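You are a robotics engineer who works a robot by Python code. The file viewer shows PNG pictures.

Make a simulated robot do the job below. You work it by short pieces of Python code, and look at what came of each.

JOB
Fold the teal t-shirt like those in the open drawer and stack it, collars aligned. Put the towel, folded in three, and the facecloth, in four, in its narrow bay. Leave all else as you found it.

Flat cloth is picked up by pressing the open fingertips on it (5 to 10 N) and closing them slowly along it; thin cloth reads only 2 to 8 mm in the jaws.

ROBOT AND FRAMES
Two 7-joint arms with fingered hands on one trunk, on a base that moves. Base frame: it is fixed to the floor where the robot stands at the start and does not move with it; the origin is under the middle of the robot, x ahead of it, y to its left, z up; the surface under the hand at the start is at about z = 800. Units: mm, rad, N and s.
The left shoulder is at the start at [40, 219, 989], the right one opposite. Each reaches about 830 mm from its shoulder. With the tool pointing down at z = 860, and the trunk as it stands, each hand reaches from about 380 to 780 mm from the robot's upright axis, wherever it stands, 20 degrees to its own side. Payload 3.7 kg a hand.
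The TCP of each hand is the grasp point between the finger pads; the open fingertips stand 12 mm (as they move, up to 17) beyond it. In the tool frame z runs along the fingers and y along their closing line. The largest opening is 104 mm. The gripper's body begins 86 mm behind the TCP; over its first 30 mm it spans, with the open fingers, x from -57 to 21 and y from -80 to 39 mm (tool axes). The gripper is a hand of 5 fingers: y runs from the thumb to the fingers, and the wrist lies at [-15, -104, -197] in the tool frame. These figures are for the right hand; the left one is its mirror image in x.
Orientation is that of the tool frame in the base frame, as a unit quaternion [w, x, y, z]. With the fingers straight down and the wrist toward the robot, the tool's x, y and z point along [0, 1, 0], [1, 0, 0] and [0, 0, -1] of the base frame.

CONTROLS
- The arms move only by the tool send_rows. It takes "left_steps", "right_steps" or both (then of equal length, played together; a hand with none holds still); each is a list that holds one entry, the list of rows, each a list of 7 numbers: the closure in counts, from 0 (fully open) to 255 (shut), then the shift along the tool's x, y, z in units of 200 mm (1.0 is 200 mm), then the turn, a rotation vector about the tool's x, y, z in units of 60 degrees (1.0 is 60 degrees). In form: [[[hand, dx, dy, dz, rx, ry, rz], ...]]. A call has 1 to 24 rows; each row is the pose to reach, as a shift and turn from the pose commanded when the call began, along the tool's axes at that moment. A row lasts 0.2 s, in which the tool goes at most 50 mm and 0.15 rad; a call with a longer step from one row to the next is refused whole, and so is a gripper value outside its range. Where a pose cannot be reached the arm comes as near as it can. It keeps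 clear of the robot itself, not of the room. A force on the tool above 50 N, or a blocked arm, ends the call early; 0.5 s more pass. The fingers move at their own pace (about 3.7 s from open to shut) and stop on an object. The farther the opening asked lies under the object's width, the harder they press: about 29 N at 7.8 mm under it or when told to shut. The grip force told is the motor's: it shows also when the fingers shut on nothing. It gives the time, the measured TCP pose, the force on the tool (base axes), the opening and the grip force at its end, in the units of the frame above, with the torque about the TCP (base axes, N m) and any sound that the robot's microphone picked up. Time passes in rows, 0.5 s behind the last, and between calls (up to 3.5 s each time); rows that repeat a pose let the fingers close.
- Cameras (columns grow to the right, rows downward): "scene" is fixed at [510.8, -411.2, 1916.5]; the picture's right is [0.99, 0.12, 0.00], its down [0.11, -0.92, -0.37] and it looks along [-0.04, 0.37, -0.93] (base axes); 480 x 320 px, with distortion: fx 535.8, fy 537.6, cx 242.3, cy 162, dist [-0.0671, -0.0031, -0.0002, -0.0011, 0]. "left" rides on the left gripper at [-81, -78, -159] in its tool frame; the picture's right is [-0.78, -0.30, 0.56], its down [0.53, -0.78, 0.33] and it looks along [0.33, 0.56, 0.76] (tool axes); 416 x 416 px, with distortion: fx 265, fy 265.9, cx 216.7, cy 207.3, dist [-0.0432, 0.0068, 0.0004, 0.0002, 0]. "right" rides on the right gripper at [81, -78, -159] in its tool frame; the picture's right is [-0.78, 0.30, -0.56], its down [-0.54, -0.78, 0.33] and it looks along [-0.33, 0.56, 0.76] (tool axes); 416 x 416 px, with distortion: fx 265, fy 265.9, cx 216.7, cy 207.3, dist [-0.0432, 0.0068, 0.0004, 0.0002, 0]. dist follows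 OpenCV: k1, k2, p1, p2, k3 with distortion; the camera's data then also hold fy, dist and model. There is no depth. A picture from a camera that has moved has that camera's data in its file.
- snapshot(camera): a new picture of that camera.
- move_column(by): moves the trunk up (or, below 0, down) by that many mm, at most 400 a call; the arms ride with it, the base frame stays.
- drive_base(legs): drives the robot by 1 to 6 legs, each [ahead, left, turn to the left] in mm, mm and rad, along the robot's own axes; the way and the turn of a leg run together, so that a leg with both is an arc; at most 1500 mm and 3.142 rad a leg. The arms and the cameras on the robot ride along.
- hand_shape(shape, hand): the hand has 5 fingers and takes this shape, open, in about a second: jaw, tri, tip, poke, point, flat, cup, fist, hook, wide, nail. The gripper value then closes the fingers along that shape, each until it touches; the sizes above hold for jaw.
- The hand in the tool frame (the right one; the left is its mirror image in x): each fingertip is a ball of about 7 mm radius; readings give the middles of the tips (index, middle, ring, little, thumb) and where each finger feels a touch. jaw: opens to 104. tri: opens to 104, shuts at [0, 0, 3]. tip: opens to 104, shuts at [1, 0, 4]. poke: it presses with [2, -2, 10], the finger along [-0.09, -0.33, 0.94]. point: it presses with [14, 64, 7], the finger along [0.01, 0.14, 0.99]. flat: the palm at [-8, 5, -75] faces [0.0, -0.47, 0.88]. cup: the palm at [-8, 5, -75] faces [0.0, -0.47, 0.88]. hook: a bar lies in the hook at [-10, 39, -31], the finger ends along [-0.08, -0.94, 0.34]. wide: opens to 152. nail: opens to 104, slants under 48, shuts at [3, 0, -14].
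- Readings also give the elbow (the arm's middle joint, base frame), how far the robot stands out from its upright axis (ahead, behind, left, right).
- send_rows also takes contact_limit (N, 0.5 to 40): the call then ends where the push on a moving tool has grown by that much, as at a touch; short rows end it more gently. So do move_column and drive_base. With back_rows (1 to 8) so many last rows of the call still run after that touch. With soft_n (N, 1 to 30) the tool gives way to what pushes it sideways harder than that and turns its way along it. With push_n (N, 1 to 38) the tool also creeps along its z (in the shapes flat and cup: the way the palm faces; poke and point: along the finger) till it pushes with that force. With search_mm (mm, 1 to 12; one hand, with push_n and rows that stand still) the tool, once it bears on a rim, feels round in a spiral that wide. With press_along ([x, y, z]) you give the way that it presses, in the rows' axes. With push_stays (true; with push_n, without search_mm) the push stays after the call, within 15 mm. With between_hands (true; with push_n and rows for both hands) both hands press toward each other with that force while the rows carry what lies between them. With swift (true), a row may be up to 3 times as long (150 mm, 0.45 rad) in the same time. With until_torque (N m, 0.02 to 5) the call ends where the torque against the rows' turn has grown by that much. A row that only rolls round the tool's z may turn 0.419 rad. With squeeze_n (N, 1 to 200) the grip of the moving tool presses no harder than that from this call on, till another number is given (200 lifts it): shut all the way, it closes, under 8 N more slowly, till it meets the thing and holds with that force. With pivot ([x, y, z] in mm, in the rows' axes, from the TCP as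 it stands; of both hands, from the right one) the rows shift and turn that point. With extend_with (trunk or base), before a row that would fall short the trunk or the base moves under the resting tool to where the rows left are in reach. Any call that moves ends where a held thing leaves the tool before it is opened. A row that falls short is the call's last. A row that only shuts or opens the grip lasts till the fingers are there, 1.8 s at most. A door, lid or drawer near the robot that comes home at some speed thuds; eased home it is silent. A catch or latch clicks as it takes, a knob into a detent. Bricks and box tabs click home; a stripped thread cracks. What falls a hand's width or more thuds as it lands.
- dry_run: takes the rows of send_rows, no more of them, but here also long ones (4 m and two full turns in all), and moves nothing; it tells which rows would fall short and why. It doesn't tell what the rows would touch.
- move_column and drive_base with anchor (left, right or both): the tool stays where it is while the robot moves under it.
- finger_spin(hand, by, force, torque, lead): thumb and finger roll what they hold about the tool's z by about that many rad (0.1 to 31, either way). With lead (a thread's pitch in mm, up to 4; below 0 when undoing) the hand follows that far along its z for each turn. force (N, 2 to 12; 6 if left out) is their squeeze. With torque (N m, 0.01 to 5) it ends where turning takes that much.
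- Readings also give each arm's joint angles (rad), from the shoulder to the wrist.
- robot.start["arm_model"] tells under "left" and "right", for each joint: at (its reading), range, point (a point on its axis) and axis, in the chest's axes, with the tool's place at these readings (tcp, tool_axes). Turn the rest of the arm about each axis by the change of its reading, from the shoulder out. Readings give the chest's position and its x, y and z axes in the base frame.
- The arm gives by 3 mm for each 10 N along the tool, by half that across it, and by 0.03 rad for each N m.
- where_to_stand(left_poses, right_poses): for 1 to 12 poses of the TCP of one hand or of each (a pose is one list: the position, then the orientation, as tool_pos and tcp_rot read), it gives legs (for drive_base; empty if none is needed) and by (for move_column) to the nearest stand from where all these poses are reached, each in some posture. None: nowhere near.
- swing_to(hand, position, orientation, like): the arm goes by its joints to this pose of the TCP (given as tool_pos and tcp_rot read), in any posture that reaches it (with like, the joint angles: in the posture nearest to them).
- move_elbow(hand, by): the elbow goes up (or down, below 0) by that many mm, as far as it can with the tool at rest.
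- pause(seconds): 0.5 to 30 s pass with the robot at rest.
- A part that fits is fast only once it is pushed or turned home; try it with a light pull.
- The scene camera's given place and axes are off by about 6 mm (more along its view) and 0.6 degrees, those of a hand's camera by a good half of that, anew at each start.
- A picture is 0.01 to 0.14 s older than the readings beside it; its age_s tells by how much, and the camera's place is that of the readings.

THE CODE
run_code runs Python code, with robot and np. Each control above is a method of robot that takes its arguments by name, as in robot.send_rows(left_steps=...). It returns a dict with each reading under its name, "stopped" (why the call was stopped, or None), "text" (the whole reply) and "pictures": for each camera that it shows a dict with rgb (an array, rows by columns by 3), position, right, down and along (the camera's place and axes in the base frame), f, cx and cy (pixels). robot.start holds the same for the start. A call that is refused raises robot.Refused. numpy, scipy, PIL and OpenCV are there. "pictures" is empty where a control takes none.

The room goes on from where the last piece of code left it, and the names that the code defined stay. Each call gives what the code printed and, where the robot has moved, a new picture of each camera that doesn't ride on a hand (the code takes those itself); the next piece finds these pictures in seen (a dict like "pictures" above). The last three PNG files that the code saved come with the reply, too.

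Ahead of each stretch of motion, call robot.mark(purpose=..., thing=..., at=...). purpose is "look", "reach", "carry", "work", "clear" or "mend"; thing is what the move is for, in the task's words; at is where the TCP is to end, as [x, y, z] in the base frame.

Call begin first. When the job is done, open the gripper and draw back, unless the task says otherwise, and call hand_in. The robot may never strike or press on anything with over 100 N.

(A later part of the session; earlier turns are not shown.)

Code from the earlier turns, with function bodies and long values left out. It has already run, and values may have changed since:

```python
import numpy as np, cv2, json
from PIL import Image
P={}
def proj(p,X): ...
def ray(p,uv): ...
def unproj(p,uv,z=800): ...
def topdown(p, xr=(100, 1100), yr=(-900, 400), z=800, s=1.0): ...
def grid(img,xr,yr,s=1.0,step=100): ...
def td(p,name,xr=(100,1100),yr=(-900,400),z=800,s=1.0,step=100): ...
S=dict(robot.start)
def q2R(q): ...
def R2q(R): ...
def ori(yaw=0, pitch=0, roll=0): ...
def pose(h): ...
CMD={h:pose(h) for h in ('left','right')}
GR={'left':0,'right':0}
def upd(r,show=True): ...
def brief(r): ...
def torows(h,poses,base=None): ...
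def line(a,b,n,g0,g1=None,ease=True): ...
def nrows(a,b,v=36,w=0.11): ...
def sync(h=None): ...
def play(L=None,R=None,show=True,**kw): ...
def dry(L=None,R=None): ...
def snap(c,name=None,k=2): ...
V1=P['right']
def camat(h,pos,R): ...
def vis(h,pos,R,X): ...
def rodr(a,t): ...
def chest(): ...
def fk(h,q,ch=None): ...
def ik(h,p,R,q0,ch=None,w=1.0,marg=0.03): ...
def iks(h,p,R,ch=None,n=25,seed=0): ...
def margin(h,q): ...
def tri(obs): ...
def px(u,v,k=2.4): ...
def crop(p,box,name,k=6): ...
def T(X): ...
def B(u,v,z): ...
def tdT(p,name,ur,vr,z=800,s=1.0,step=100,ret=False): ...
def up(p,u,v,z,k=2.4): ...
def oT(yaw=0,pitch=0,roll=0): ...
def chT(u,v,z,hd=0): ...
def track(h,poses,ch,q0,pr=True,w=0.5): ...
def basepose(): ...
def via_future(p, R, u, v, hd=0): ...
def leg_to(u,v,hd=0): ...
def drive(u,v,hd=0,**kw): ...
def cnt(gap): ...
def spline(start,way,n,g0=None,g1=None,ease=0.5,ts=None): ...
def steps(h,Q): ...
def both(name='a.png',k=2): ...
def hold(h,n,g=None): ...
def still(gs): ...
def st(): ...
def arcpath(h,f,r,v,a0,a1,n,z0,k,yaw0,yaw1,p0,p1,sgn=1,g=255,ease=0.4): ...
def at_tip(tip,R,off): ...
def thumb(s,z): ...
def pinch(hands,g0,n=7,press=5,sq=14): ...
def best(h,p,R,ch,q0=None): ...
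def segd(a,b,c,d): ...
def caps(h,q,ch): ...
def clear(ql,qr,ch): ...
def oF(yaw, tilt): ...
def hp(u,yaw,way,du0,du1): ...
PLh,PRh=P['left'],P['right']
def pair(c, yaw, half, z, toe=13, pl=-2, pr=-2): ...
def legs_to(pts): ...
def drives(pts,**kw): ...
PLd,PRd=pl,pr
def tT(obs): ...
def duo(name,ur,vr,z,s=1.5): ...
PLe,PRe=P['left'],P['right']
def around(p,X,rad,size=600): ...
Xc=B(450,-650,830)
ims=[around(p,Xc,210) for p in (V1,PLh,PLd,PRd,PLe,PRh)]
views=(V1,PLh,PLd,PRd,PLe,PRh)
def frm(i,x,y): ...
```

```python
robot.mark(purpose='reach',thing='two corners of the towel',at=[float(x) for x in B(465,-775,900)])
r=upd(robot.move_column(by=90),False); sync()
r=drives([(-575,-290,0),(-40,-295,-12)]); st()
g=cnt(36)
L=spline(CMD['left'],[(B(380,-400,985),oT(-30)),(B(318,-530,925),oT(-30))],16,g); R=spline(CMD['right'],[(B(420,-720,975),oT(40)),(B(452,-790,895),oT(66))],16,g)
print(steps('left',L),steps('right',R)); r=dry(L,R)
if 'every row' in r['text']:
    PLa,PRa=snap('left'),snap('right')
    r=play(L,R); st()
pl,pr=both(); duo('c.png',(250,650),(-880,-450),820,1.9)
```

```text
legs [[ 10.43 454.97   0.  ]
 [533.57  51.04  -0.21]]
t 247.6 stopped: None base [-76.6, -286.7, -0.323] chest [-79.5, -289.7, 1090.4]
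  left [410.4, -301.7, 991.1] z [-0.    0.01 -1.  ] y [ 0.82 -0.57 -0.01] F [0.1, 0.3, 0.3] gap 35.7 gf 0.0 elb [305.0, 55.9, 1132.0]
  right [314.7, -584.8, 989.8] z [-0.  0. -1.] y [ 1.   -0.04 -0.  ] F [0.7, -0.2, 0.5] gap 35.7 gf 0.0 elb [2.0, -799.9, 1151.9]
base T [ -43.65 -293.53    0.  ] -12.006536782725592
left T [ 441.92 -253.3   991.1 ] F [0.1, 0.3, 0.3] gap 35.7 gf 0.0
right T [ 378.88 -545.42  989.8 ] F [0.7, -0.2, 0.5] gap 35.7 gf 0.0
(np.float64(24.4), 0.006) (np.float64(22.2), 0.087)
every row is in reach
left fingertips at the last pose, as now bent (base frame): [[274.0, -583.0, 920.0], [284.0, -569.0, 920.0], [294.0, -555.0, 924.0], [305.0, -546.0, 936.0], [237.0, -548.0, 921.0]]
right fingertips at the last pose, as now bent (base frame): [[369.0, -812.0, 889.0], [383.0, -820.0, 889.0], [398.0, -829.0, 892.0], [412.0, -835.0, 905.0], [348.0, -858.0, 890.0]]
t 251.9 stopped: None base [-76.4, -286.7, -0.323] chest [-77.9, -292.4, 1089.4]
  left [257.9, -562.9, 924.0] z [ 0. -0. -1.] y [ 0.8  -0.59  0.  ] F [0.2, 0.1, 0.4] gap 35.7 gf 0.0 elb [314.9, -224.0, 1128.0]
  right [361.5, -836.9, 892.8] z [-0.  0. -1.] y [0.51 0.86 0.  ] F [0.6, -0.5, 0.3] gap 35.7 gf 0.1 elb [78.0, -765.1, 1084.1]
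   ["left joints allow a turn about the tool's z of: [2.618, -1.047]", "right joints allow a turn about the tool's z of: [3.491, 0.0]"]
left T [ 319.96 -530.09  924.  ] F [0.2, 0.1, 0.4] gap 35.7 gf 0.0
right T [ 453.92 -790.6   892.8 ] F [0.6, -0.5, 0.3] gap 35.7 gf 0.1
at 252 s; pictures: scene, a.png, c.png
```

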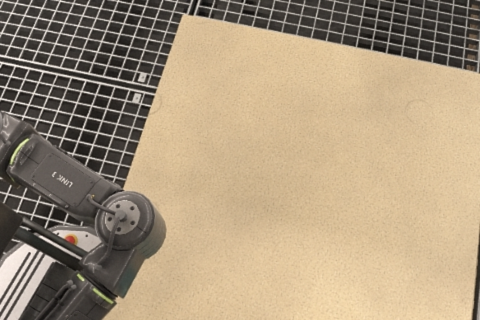

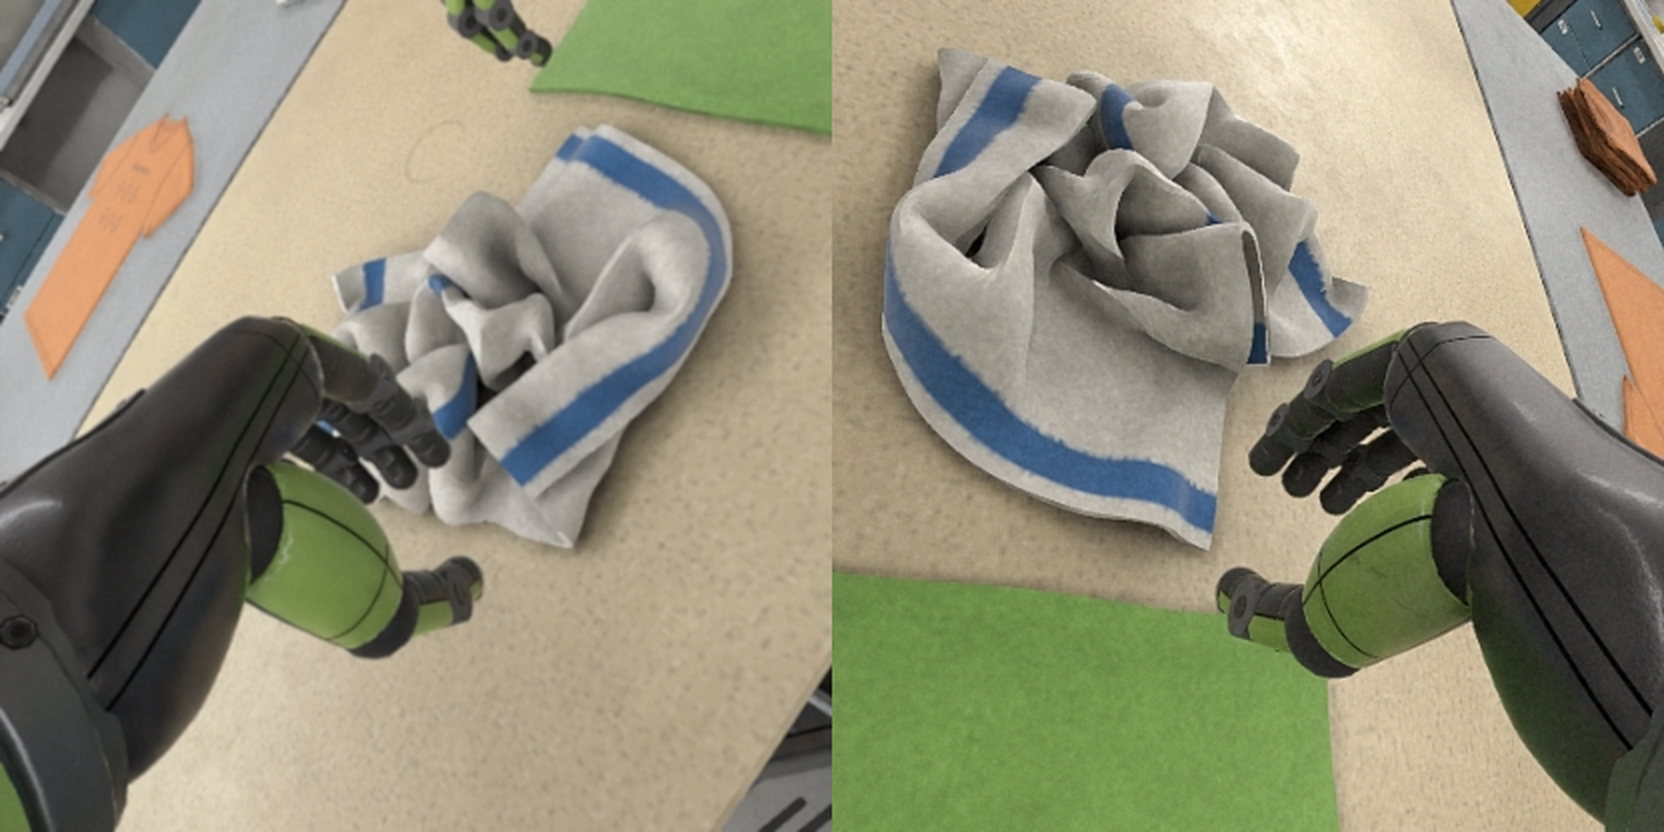

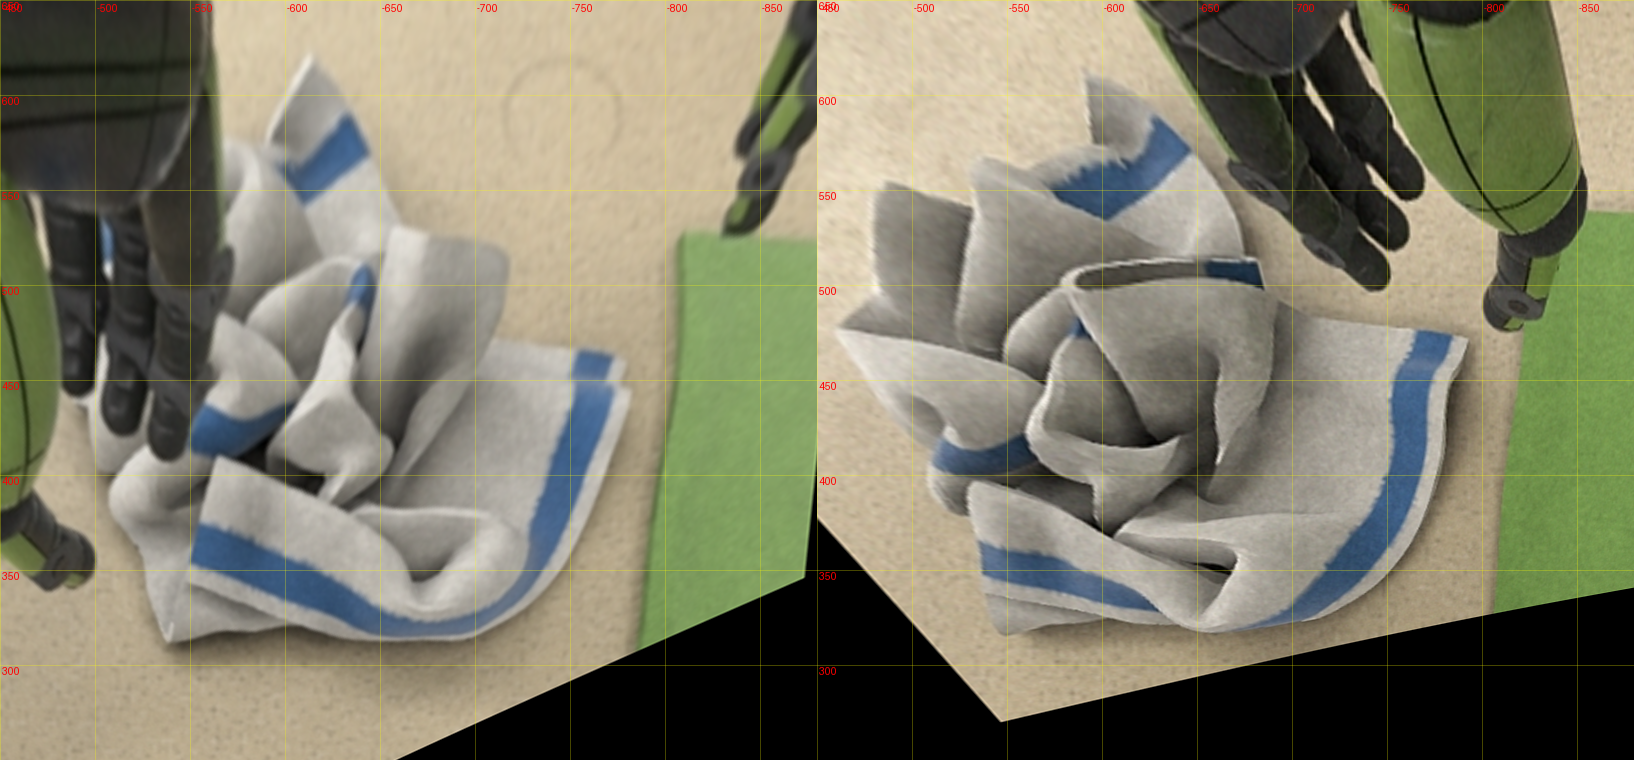

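```python
both()
st()
```

```text
left T [ 319.96 -530.09  924.  ] F [0.2, 0.1, 0.4] gap 35.7 gf 0.0
right T [ 453.92 -790.6   892.8 ] F [0.6, -0.5, 0.3] gap 35.7 gf 0.1
at 252 s; pictures: a.png
```

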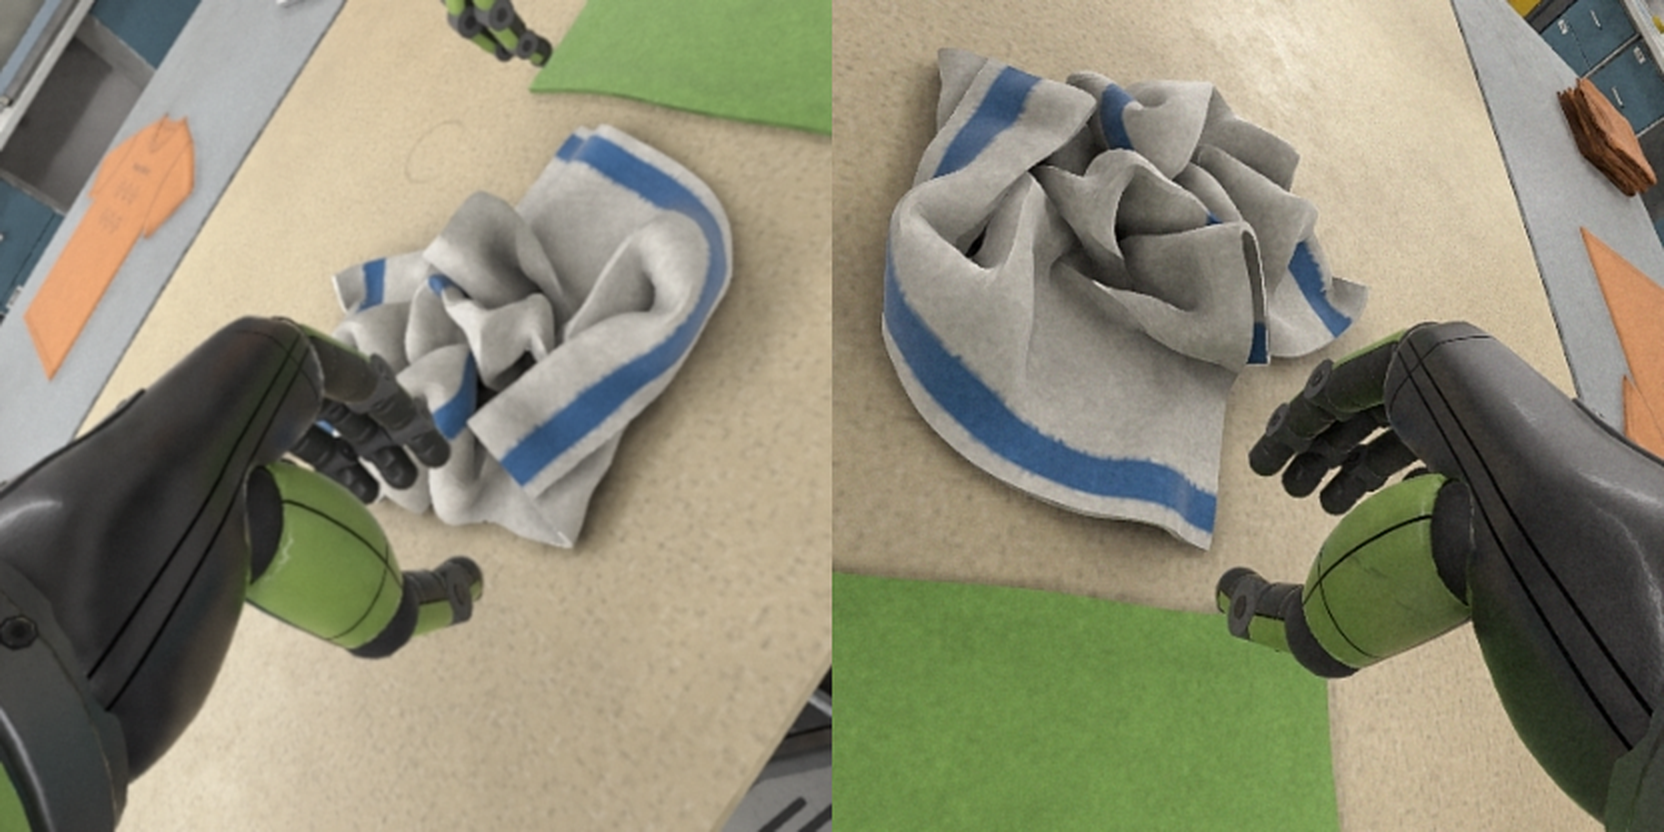

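```python
crop(P['left'],(150,50,380,290),'b.png',5)
crop(P['right'],(10,10,280,290),'c.png',4)
duo('d.png',(250,650),(-850,-450),815,s=2)
```

```text
at 252 s; pictures: b.png, c.png, d.png
```

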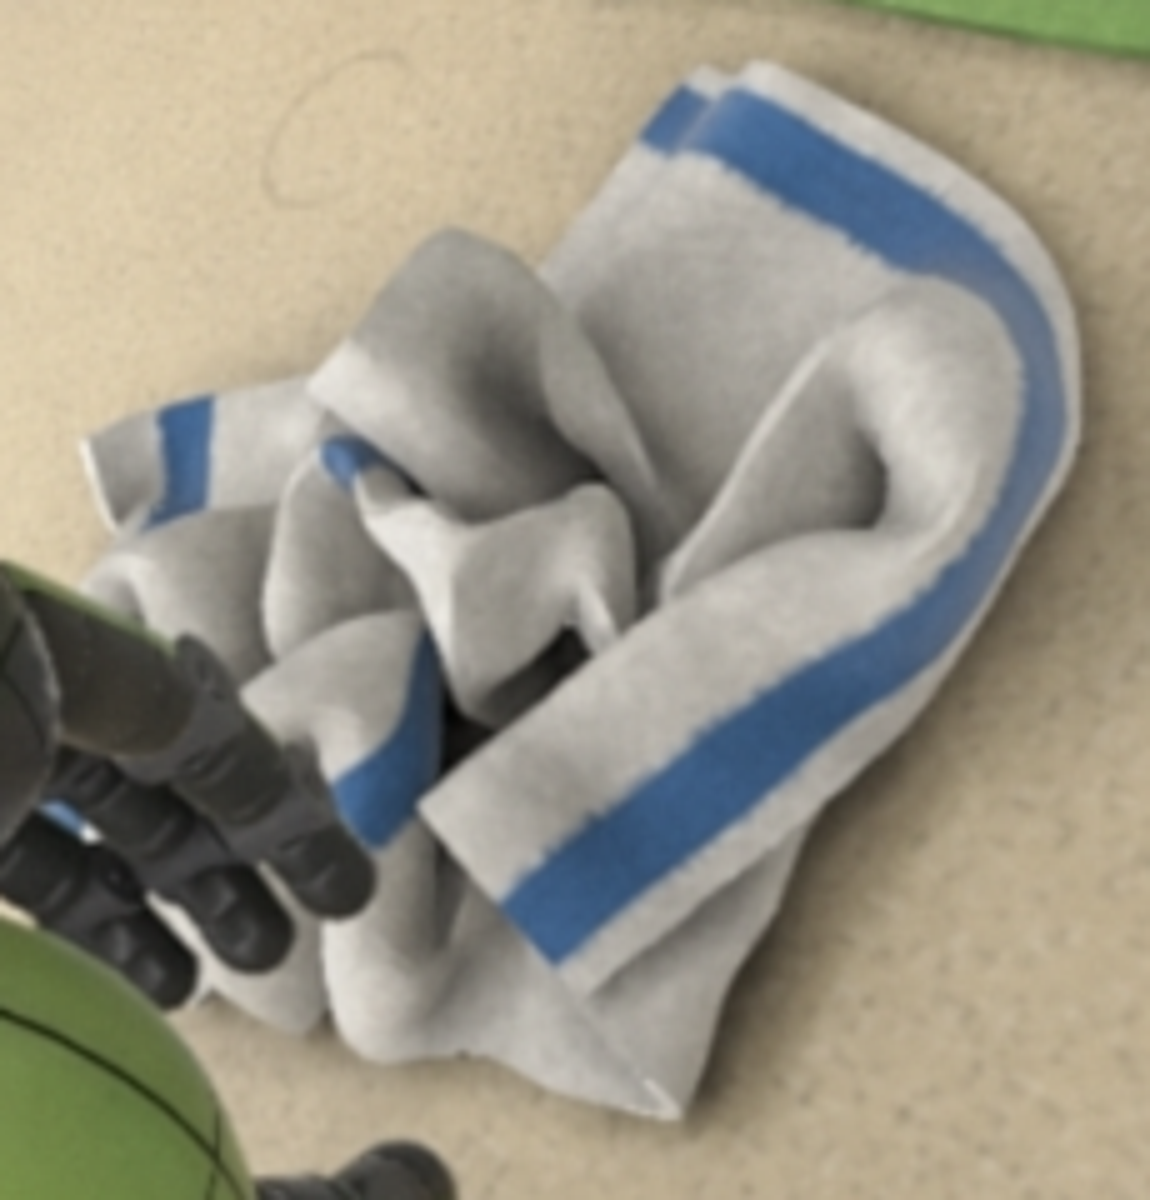

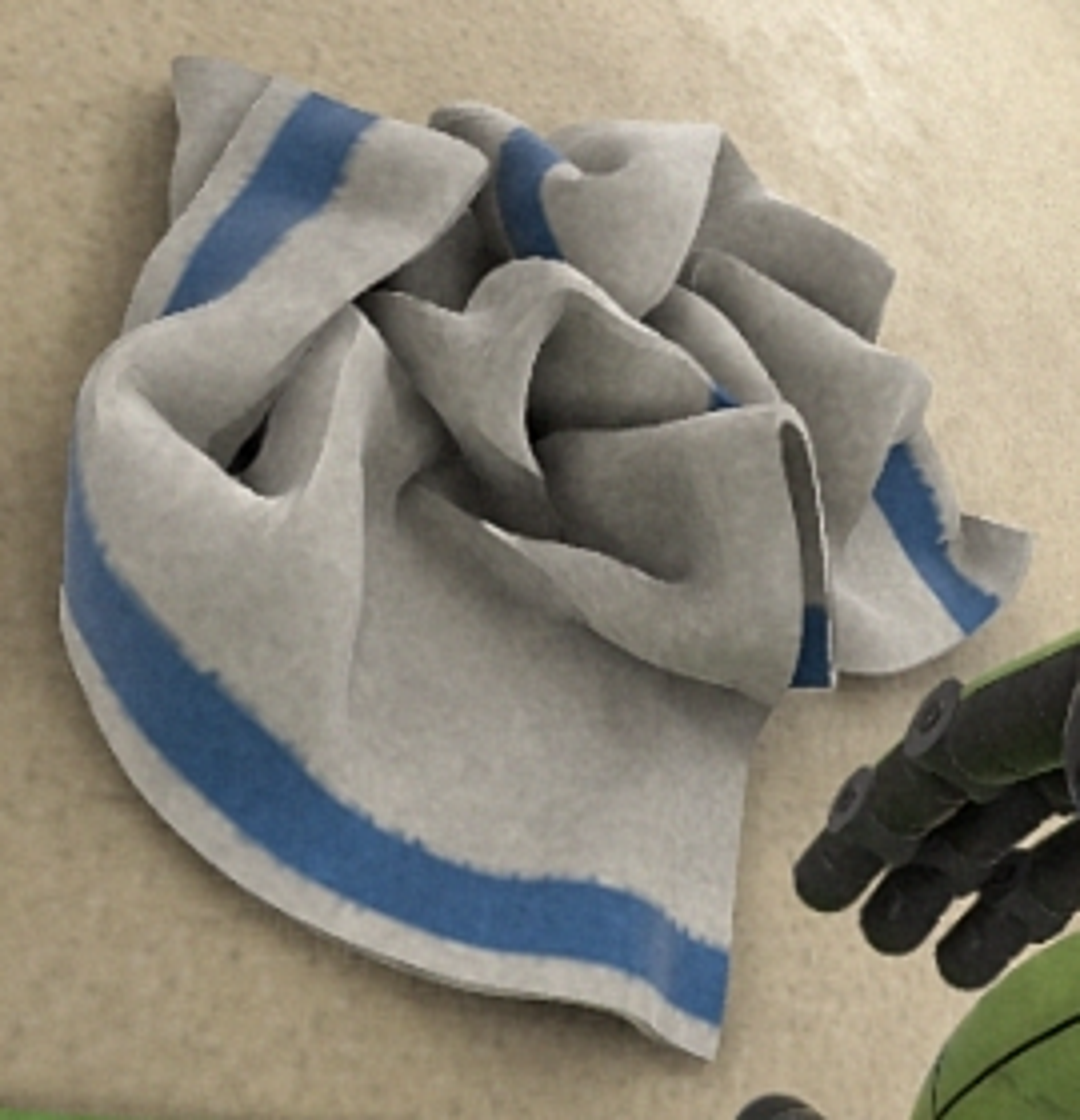

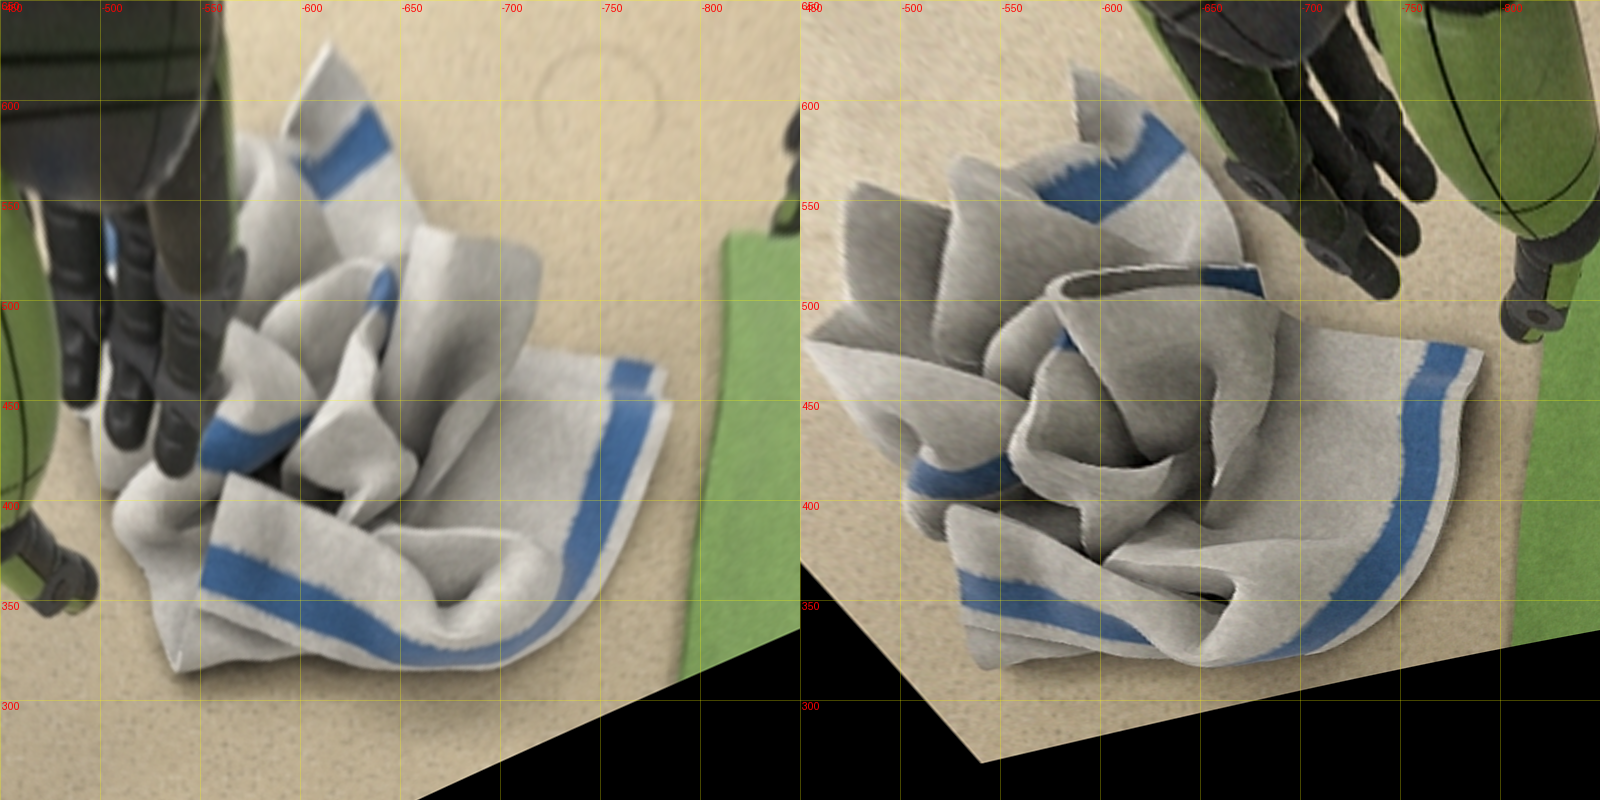

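```python
Cc=B(580,-615,815)
ims=[];Ms=[]
for p in (P['left'],P['right'],PLa,PRa):
    im,M=around(p,Cc,90,700); ims.append(im); Ms.append(M); print(T(p['position']))
Image.fromarray(np.vstack([np.hstack(ims[:2]),np.hstack(ims[2:])])).save('b.png')
```

```text
[ 210.84 -560.84 1083.1 ]
[ 347.96 -828.84 1052.  ]
[ 334.52 -288.59 1150.3 ]
[ 295.71 -470.05 1149.3 ]
at 252 s; pictures: b.png
```

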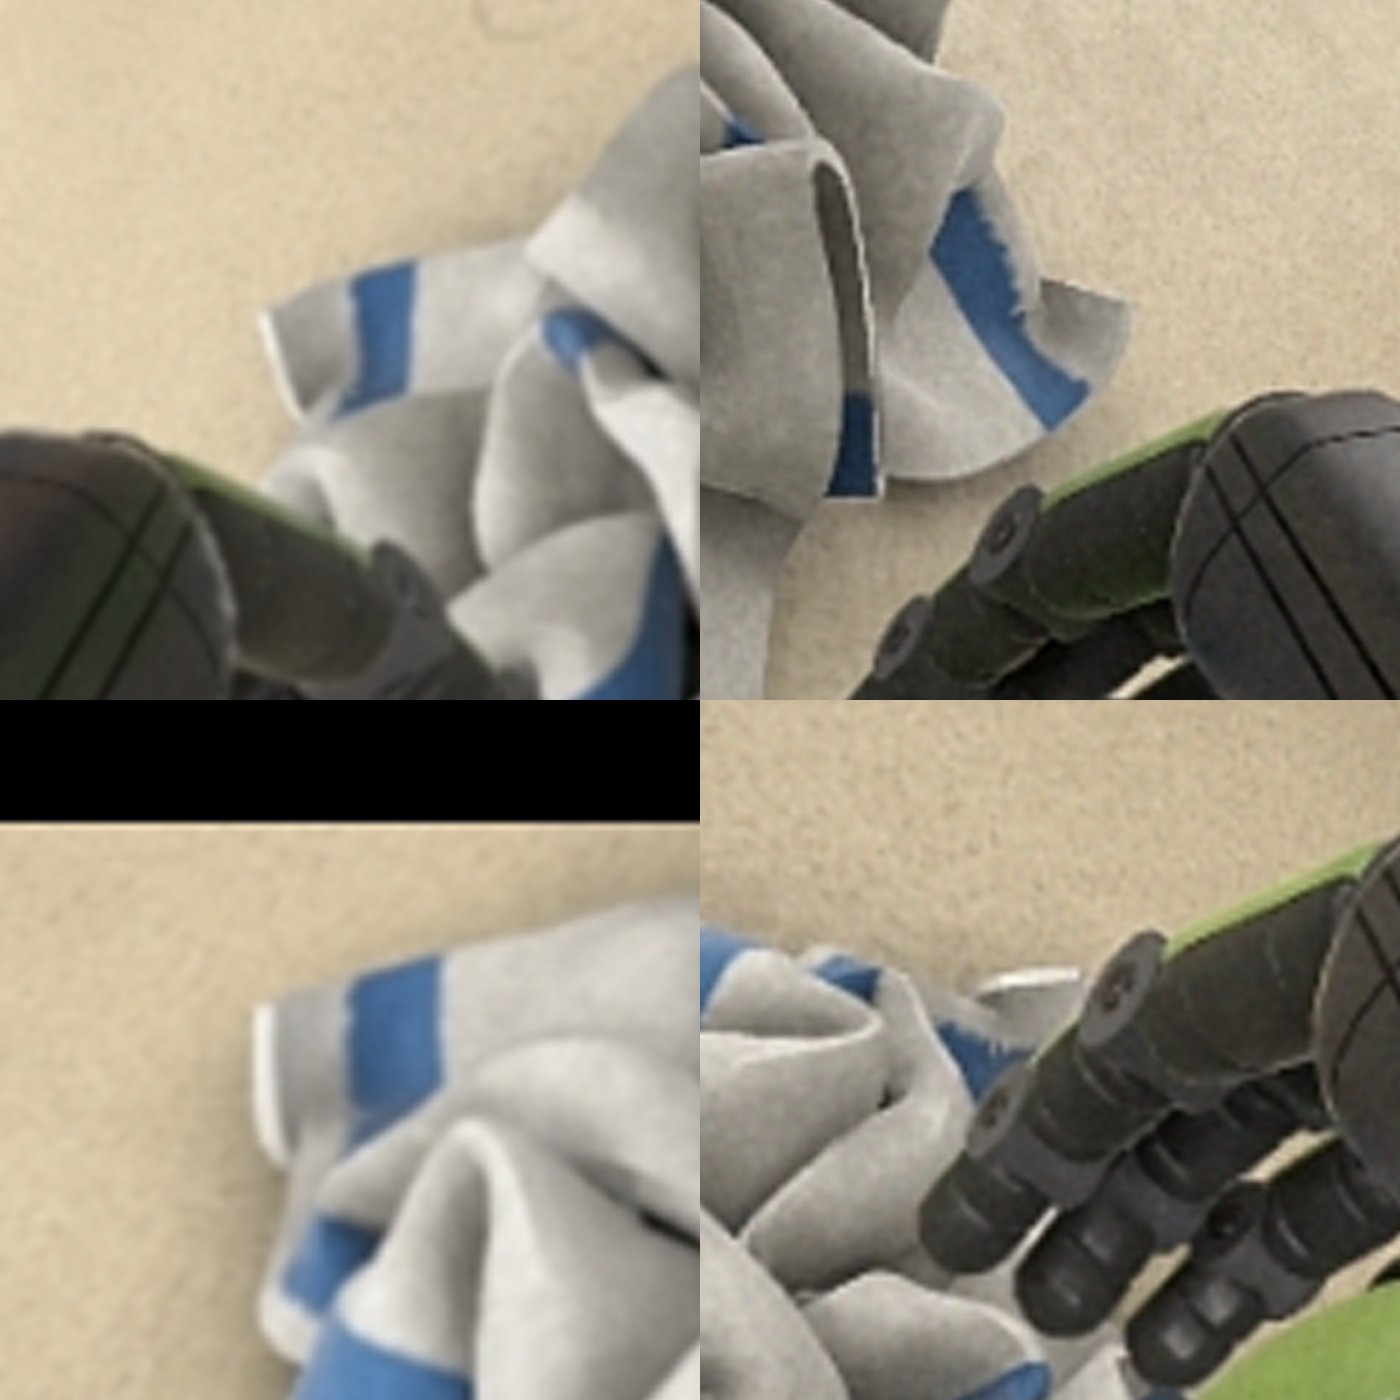

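```python
def ua(i,x,y):
    M=Ms[i]; return ((x-M[0,2])/M[0,0],(y-M[1,2])/M[1,1])
pics=[P['left'],P['right'],PLa,PRa]
def t3(lst): 
    x,e=tT([(pics[i],ua(i,a,b)) for i,a,b in lst]); return np.round(x,0),np.round(e,1)
print('tip',t3([(0,265,315),(1,430,303),(2,255,305)]))
print('stripe out',t3([(0,350,282),(1,390,390),(2,348,282)]))
print('stripe in',t3([(0,415,262),(1,355,430),(2,440,255)]))
print('loop top',t3([(0,527,250),(1,122,140)]))
for z in (805,812,820):
    print(z,[np.round(T(unproj(pics[1],ua(1,*q),z))[0]) for q in [(228,250),(265,185),(185,350),(185,480),(330,300)]])
# B
im0,M0=around(P['left'],B(455,-765,808),70,700); im1,M1=around(P['right'],B(455,-765,808),70,700)
Image.fromarray(np.hstack([im0,im1])).save('b.png')
print(S['left_joints'] if 'left_joints' in S else [k for k in S])
```

```text
tip (array([ 594., -608.,  836.]), array([2.1, 1.2, 1.4]))
stripe out (array([ 588., -630.,  821.]), array([1.6, 0.7, 1.4]))
stripe in (array([ 575., -644.,  815.]), array([1.5, 2.1, 2.2]))
loop top (array([ 465., -637.,  874.]), array([0.4, 0.4]))
805 [array([ 546., -587.,  805.]), array([ 562., -556.,  805.]), array([ 529., -626.,  805.]), array([ 526., -666.,  805.]), array([ 584., -590.,  805.])]
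812 [array([ 540., -593.,  812.]), array([ 556., -564.,  812.]), array([ 523., -632.,  812.]), array([ 521., -671.,  812.]), array([ 577., -597.,  812.])]
820 [array([ 534., -601.,  820.]), array([ 549., -573.,  820.]), array([ 518., -639.,  820.]), array([ 515., -676.,  820.]), array([ 570., -605.,  820.])]
['stopped', 'text', 'clock', 'left_tool_pos', 'left_tcp_rot', 'left_wrist_force', 'left_ft_torque', 'left_finger_gap', 'left_finger_force', 'left_shape', 'left_fingertips', 'left_joint angles', 'left_elbow', 'right_tool_pos', 'right_tcp_rot', 'right_wrist_force', 'right_ft_torque', 'right_finger_gap', 'right_finger_force', 'right_shape', 'right_fingertips', 'right_joint angles', 'right_elbow', 'trunk travel left (down, up)', 'robot x, y, heading', 'stands out', 'chest position', 'chest axes', 'pictures', 'arm_model', "right joints allow a turn about the tool's z of", "left joints allow a turn about the tool's z of", 'left_mean force', 'right_mean force', 'stopped in row 14 (left hand)', 'stopped in row 6 (right hand)', 'stopped in row 1 (left hand)']
at 252 s; pictures: b.png
```

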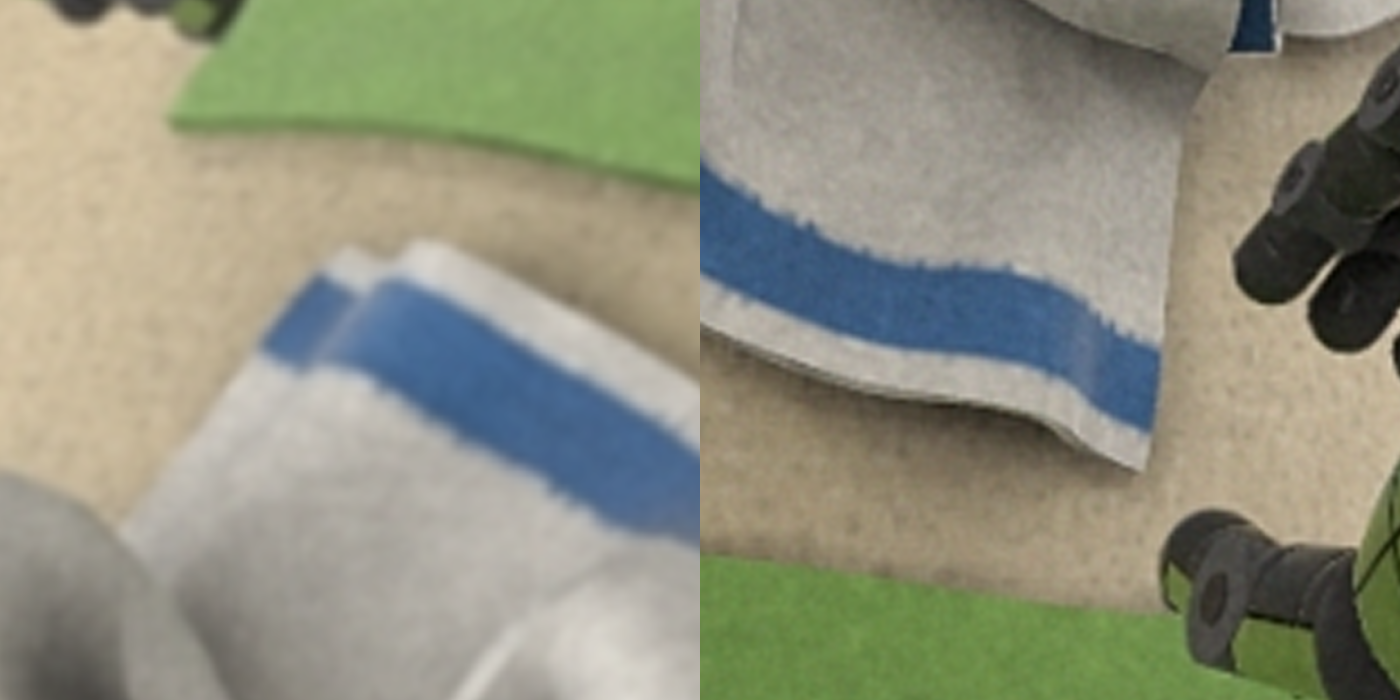

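```python
Ms=[M0,M1]; pics=[P['left'],P['right']]
print('B',t3([(0,345,248),(1,445,470)]),t3([(0,322,272),(1,448,435)]),t3([(0,258,350),(1,461,352)]),t3([(0,400,277),(1,355,378)]))
print(np.round(T(unproj(pics[1],ua(1,485,120),804))[0]))
print(S['stands out'], S['chest position'], S['trunk travel left (down, up)'])
tL=(B(564,-619,815),oT(-45,-2)); tR=(B(452,-756,815),oT(0,-2))
sync()
r=dry([(tL[0],tL[1],cnt(32))],[(tR[0],tR[1],cnt(36))])
def q4(R): x=R.as_quat(); return [float(x[3]),float(x[0]),float(x[1]),float(x[2])]
w=robot.where_to_stand(left_poses=[list(map(float,tL[0]))+q4(tL[1])],right_poses=[list(map(float,tR[0]))+q4(tR[1])]); print(w['text'])
for (u,v,hd) in [(-43.6,-293.5,-12),(-10,-295,-12),(-10,-290,-20),(-30,-285,-25),(-10,-280,-25)]:
    for z in (1089,1030):
        ch=chT(u,v,z,hd); ql,el=best('left',*tL,ch); qr,er=best('right',*tR,ch); print(u,v,hd,z,np.round(el,1),np.round(er,1),np.round(clear(ql,qr,ch)))
```

```text
B (array([ 477., -791.,  805.]), array([2.8, 2.8])) (array([ 477., -783.,  807.]), array([2.6, 2.6])) (array([ 481., -764.,  807.]), array([2.5, 2.5])) (array([ 449., -775.,  818.]), array([3.1, 3.1]))
[ 494. -699.  804.]
[660.0, 380.0, 270.0, 550.0] [-77.9, -292.4, 1089.4] [-328.0, 144.0]
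left hand would fall short: row 1 (row 1: joint 2 at its end (1 is at the shoulder); short by 48.0 mm and 0.052 rad; no clear posture reaches the last pose from here; it does with the base 71.0 mm ahead and -71.0 to the left; with extend_with the robot looks for a place from which the rows are in reach)
left fingertips at the last pose, as now bent (base frame): [[500.0, -702.0, 809.0], [514.0, -691.0, 809.0], [527.0, -681.0, 813.0], [540.0, -675.0, 825.0], [474.0, -659.0, 812.0]]
right fingertips at the last pose, as now bent (base frame): [[388.0, -799.0, 811.0], [387.0, -816.0, 811.0], [385.0, -832.0, 814.0], [386.0, -848.0, 827.0], [338.0, -799.0, 813.0]]
legs: [[150.0, -75.0, 0.0]]
by: 0.0
-43.6 -293.5 -12 1089 38.4 0.0 [ 57. 127.]
-43.6 -293.5 -12 1030 34.8 0.0 [ 55. 131.]
-10 -295 -12 1089 23.3 0.0 [ 53. 127.]
-10 -295 -12 1030 20.2 0.0 [ 51. 131.]
-10 -290 -20 1089 0.0 0.0 [ 47. 130.]
-10 -290 -20 1030 0.0 0.0 [ 47. 137.]
-30 -285 -25 1089 0.0 0.0 [ 47. 140.]
-30 -285 -25 1030 0.0 0.0 [ 47. 147.]
-10 -280 -25 1089 0.0 0.0 [ 47. 142.]
-10 -280 -25 1030 0.0 0.0 [ 47. 149.]
at 252 s; pictures: scene
```

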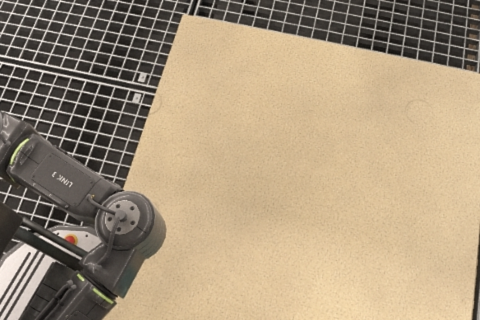

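```python
hL=(B(556,-612,895),oT(-45,-2)); hR=(B(452,-756,870),oT(0,-2))
for (u,v,hd) in [(-43.6,-293.5,-22),(-43.6,-293.5,-25),(-43.6,-293.5,-28),(-35,-290,-26)]:
    ch=chT(u,v,1089,hd)
    for a,b in ((tL,tR),(hL,hR)):
        ql,el=best('left',*a,ch); qr,er=best('right',*b,ch); print(u,v,hd,np.round(el,1),np.round(er,1),np.round(clear(ql,qr,ch)),np.round(ql,2))
mL=(B(490,-575,920),oT(-42,-2)); mR=(B(452,-760,880),oT(8,-2))
L=line(CMD['left'],mL,9,GR['left'],cnt(32)); R=line(CMD['right'],mR,9,GR['right'],cnt(36))
print(steps('left',L),steps('right',R)); r=dry(L,R)
print([j['range'] for j in robot.start['arm_model']['left']['joints']] if 'joints' in robot.start['arm_model']['left'] else robot.start['arm_model']['left'].keys())
```

```text
-43.6 -293.5 -22 4.3 0.0 [ 46. 129.] [ 1.43 -0.32 -1.51  0.17  1.37 -0.84  0.13]
-43.6 -293.5 -22 0.0 0.0 [ 48. 143.] [ 1.48 -0.2  -1.14  0.48  0.98 -1.1   0.26]
-43.6 -293.5 -25 0.0 0.0 [ 47. 140.] [ 1.36 -0.18 -1.17  0.4   0.95 -0.95  0.24]
-43.6 -293.5 -25 0.0 0.0 [ 48. 154.] [ 1.45 -0.07 -1.16  0.65  0.96 -1.14  0.35]
-43.6 -293.5 -28 0.0 0.0 [ 47. 152.] [ 1.33 -0.04 -1.2   0.6   0.92 -1.    0.36]
-43.6 -293.5 -28 0.0 0.0 [ 48. 165.] [ 1.43  0.03 -1.17  0.78  0.95 -1.18  0.42]
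-35 -290 -26 0.0 0.0 [ 47. 145.] [ 1.34 -0.11 -1.2   0.54  0.92 -0.99  0.34]
-35 -290 -26 0.0 0.0 [ 48. 158.] [ 1.44 -0.03 -1.18  0.74  0.95 -1.17  0.41]
(np.float64(25.0), 0.03) (np.float64(4.7), 0.144)
every row is in reach
left fingertips at the last pose, as now bent (base frame): [[433.0, -649.0, 914.0], [446.0, -638.0, 914.0], [459.0, -627.0, 918.0], [472.0, -620.0, 930.0], [405.0, -608.0, 917.0]]
right fingertips at the last pose, as now bent (base frame): [[387.0, -799.0, 876.0], [388.0, -816.0, 876.0], [388.0, -833.0, 879.0], [391.0, -848.0, 892.0], [338.0, -806.0, 878.0]]
dict_keys(['at', 'range', 'point', 'axis', 'slides', 'tcp', 'tool_axes'])
at 252 s; pictures: scene
```

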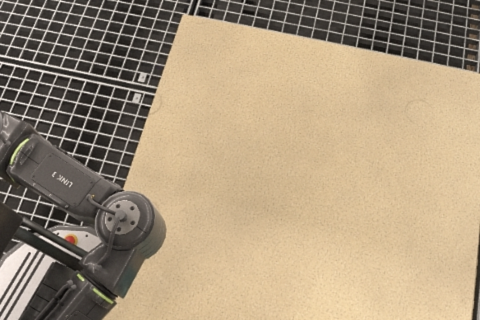

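```python
robot.mark(purpose='reach',thing='two corners of the towel',at=[float(x) for x in tL[0]])
r=play(L,R)
if not r['stopped']:
    r=drive(-43.6,-293.5,-27,anchor='both')
st()
if not r['stopped']:
    hL=(B(556,-612,890),oT(-45,-2)); hR=(B(454,-754,860),oT(0,-2))
    L=line(CMD['left'],hL,4,GR['left']); R=line(CMD['right'],hR,4,GR['right'])
    r=dry(L,R)
    if 'every row' in r['text']: play(L,R)
both(); st()
```

```text
t 254.2 stopped: None base [-76.4, -286.7, -0.323] chest [-78.2, -292.5, 1091.2]
  left [421.8, -627.3, 919.4] z [-0.03  0.03 -1.  ] y [ 0.66 -0.75 -0.04] F [-0.1, 0.2, 0.5] gap 33.8 gf 0.1 elb [299.8, -257.2, 1107.0]
  right [361.8, -805.7, 880.9] z [-0.03 -0.   -1.  ] y [ 1.    0.03 -0.03] F [0.4, -0.4, 0.4] gap 35.7 gf 0.0 elb [-30.0, -817.1, 1100.2]
   ["left joints allow a turn about the tool's z of: [0.698, -0.698]", "right joints allow a turn about the tool's z of: [2.618, -1.222]"]
leg [-0.14 -0.04 -0.26]
t 256.9 stopped: None base [-80.4, -285.4, -0.577] chest [-77.3, -292.0, 1090.0]
  left [422.8, -625.2, 919.5] z [-0.03  0.03 -1.  ] y [ 0.66 -0.75 -0.04] F [0.1, -0.1, 0.4] gap 33.8 gf 0.0 elb [367.9, -246.9, 1109.0]
  right [363.6, -804.7, 880.7] z [-0.03  0.   -1.  ] y [ 1.    0.03 -0.03] F [0.3, -0.5, 0.4] gap 35.7 gf 0.0 elb [-26.9, -779.9, 1091.9]
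base T [ -47.57 -292.67    0.  ] -26.559664779048497
left T [ 490.86 -573.32  919.5 ] F [0.1, -0.1, 0.4] gap 33.8 gf 0.0
right T [ 452.36 -758.37  880.7 ] F [0.3, -0.5, 0.4] gap 35.7 gf 0.0
every row is in reach
left fingertips at the last pose, as now bent (base frame): [[492.0, -693.0, 885.0], [506.0, -683.0, 885.0], [520.0, -672.0, 889.0], [532.0, -666.0, 901.0], [468.0, -652.0, 888.0]]
right fingertips at the last pose, as now bent (base frame): [[391.0, -798.0, 855.0], [390.0, -815.0, 855.0], [388.0, -832.0, 858.0], [388.0, -847.0, 871.0], [341.0, -798.0, 858.0]]
t 258.2 stopped: None base [-80.4, -285.4, -0.577] chest [-77.3, -292.4, 1090.0]
  left [483.4, -670.7, 890.2] z [-0.02  0.02 -1.  ] y [ 0.62 -0.78 -0.03] F [-0.2, 0.1, 0.3] gap 33.9 gf 0.1 elb [337.9, -304.1, 1085.0]
  right [366.1, -800.6, 860.4] z [-0.03  0.   -1.  ] y [ 0.99 -0.11 -0.03] F [0.4, -0.4, 0.7] gap 35.7 gf 0.1 elb [-27.1, -780.0, 1090.0]
   ["left joints allow a turn about the tool's z of: [0.524, -0.698]", "right joints allow a turn about the tool's z of: [1.92, -0.698]"]
left T [ 556.22 -611.67  890.2 ] F [-0.2, 0.1, 0.3] gap 33.9 gf 0.1
right T [ 454.38 -754.01  860.4 ] F [0.4, -0.4, 0.7] gap 35.7 gf 0.1
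at 258 s; pictures: scene, a.png
```

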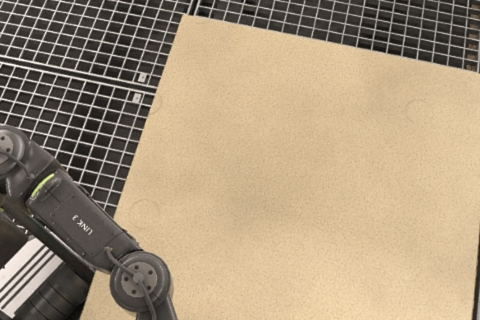

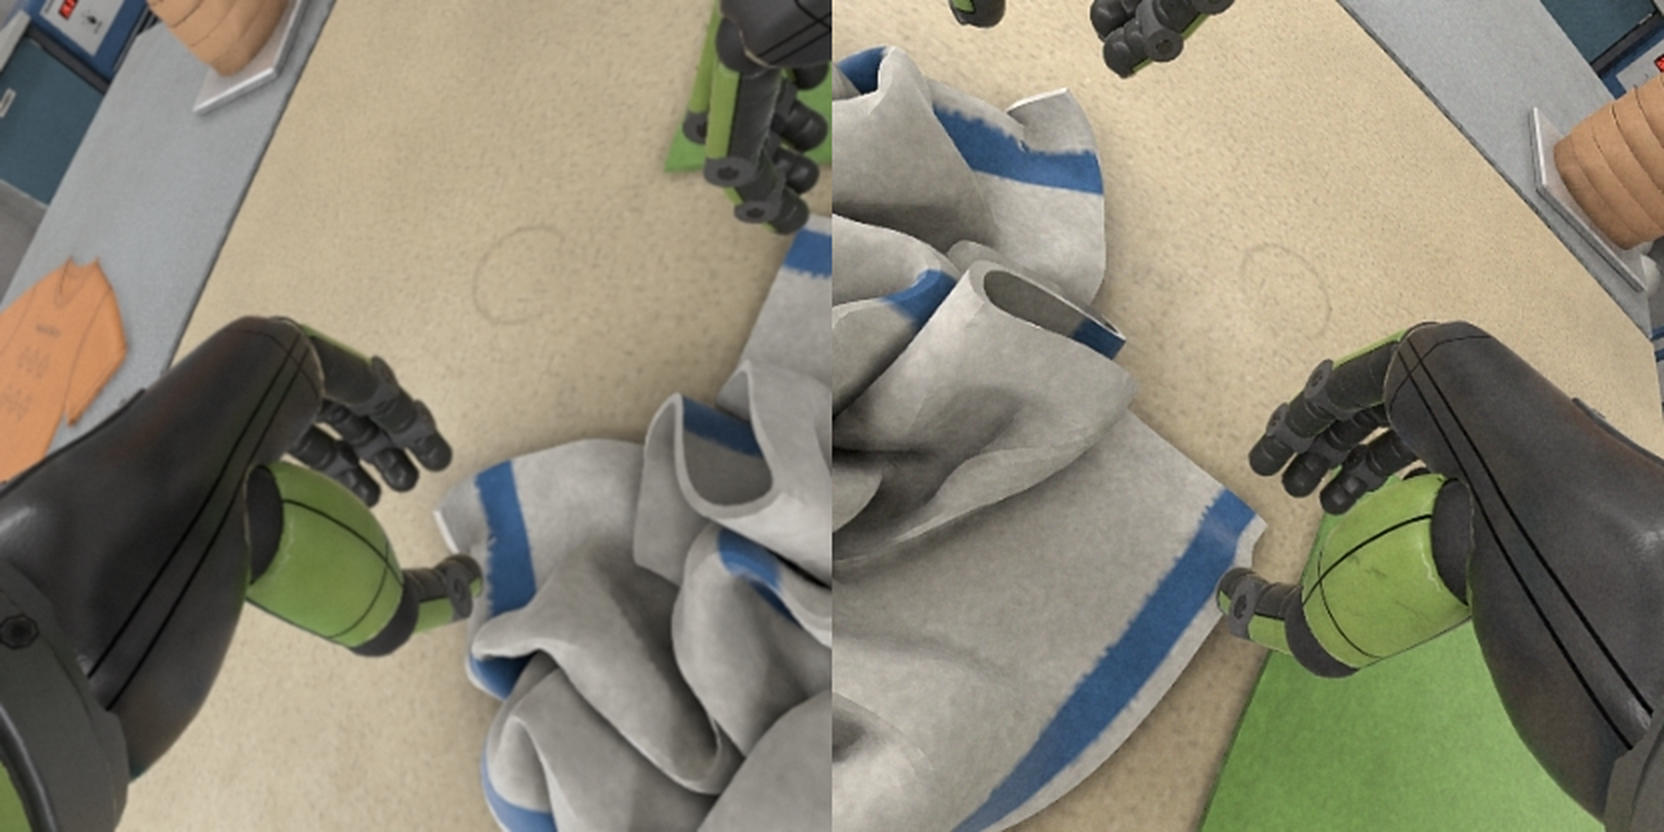

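```python
from PIL import ImageDraw
def tipsat(h,p,R,gap):
    s=1 if h=='right' else -1; y=gap/2+7
    return [p+R.apply([s*x,yy,z]) for x,yy,z in ((6,y,4),(-11,y,4),(-28,y+1,0),(0,-y,3))]
def overlay(p,X,rad,pts,size=700):
    im,M=around(p,X,rad,size); I=Image.fromarray(im); d=ImageDraw.Draw(I)
    for q in pts:
        c=proj(p,np.array([q]))[0]; x,y=M@np.array([c[0],c[1],1]); r=7/np.linalg.norm(q-p['position'])*p['f']*M[0,0]
        d.ellipse([x-r,y-r,x+r,y+r],outline=(255,0,0),width=2)
    return np.array(I),M
tL=(B(564,-619,816),oT(-45,-2)); tR=(B(455,-753,812),oT(-4,-2))
pl=tipsat('left',*tL,34); pr=tipsat('right',*tR,36)
a,Ma=overlay(P['left'],tL[0],70,pl); b,Mb=overlay(P['right'],tL[0],70,pl); c,Mc=overlay(P['right'],tR[0],70,pr); d,Md=overlay(P['left'],tR[0],70,pr)
Image.fromarray(np.vstack([np.hstack([a,b]),np.hstack([c,d])])).save('b.png')
```

```text
at 258 s; pictures: b.png
```

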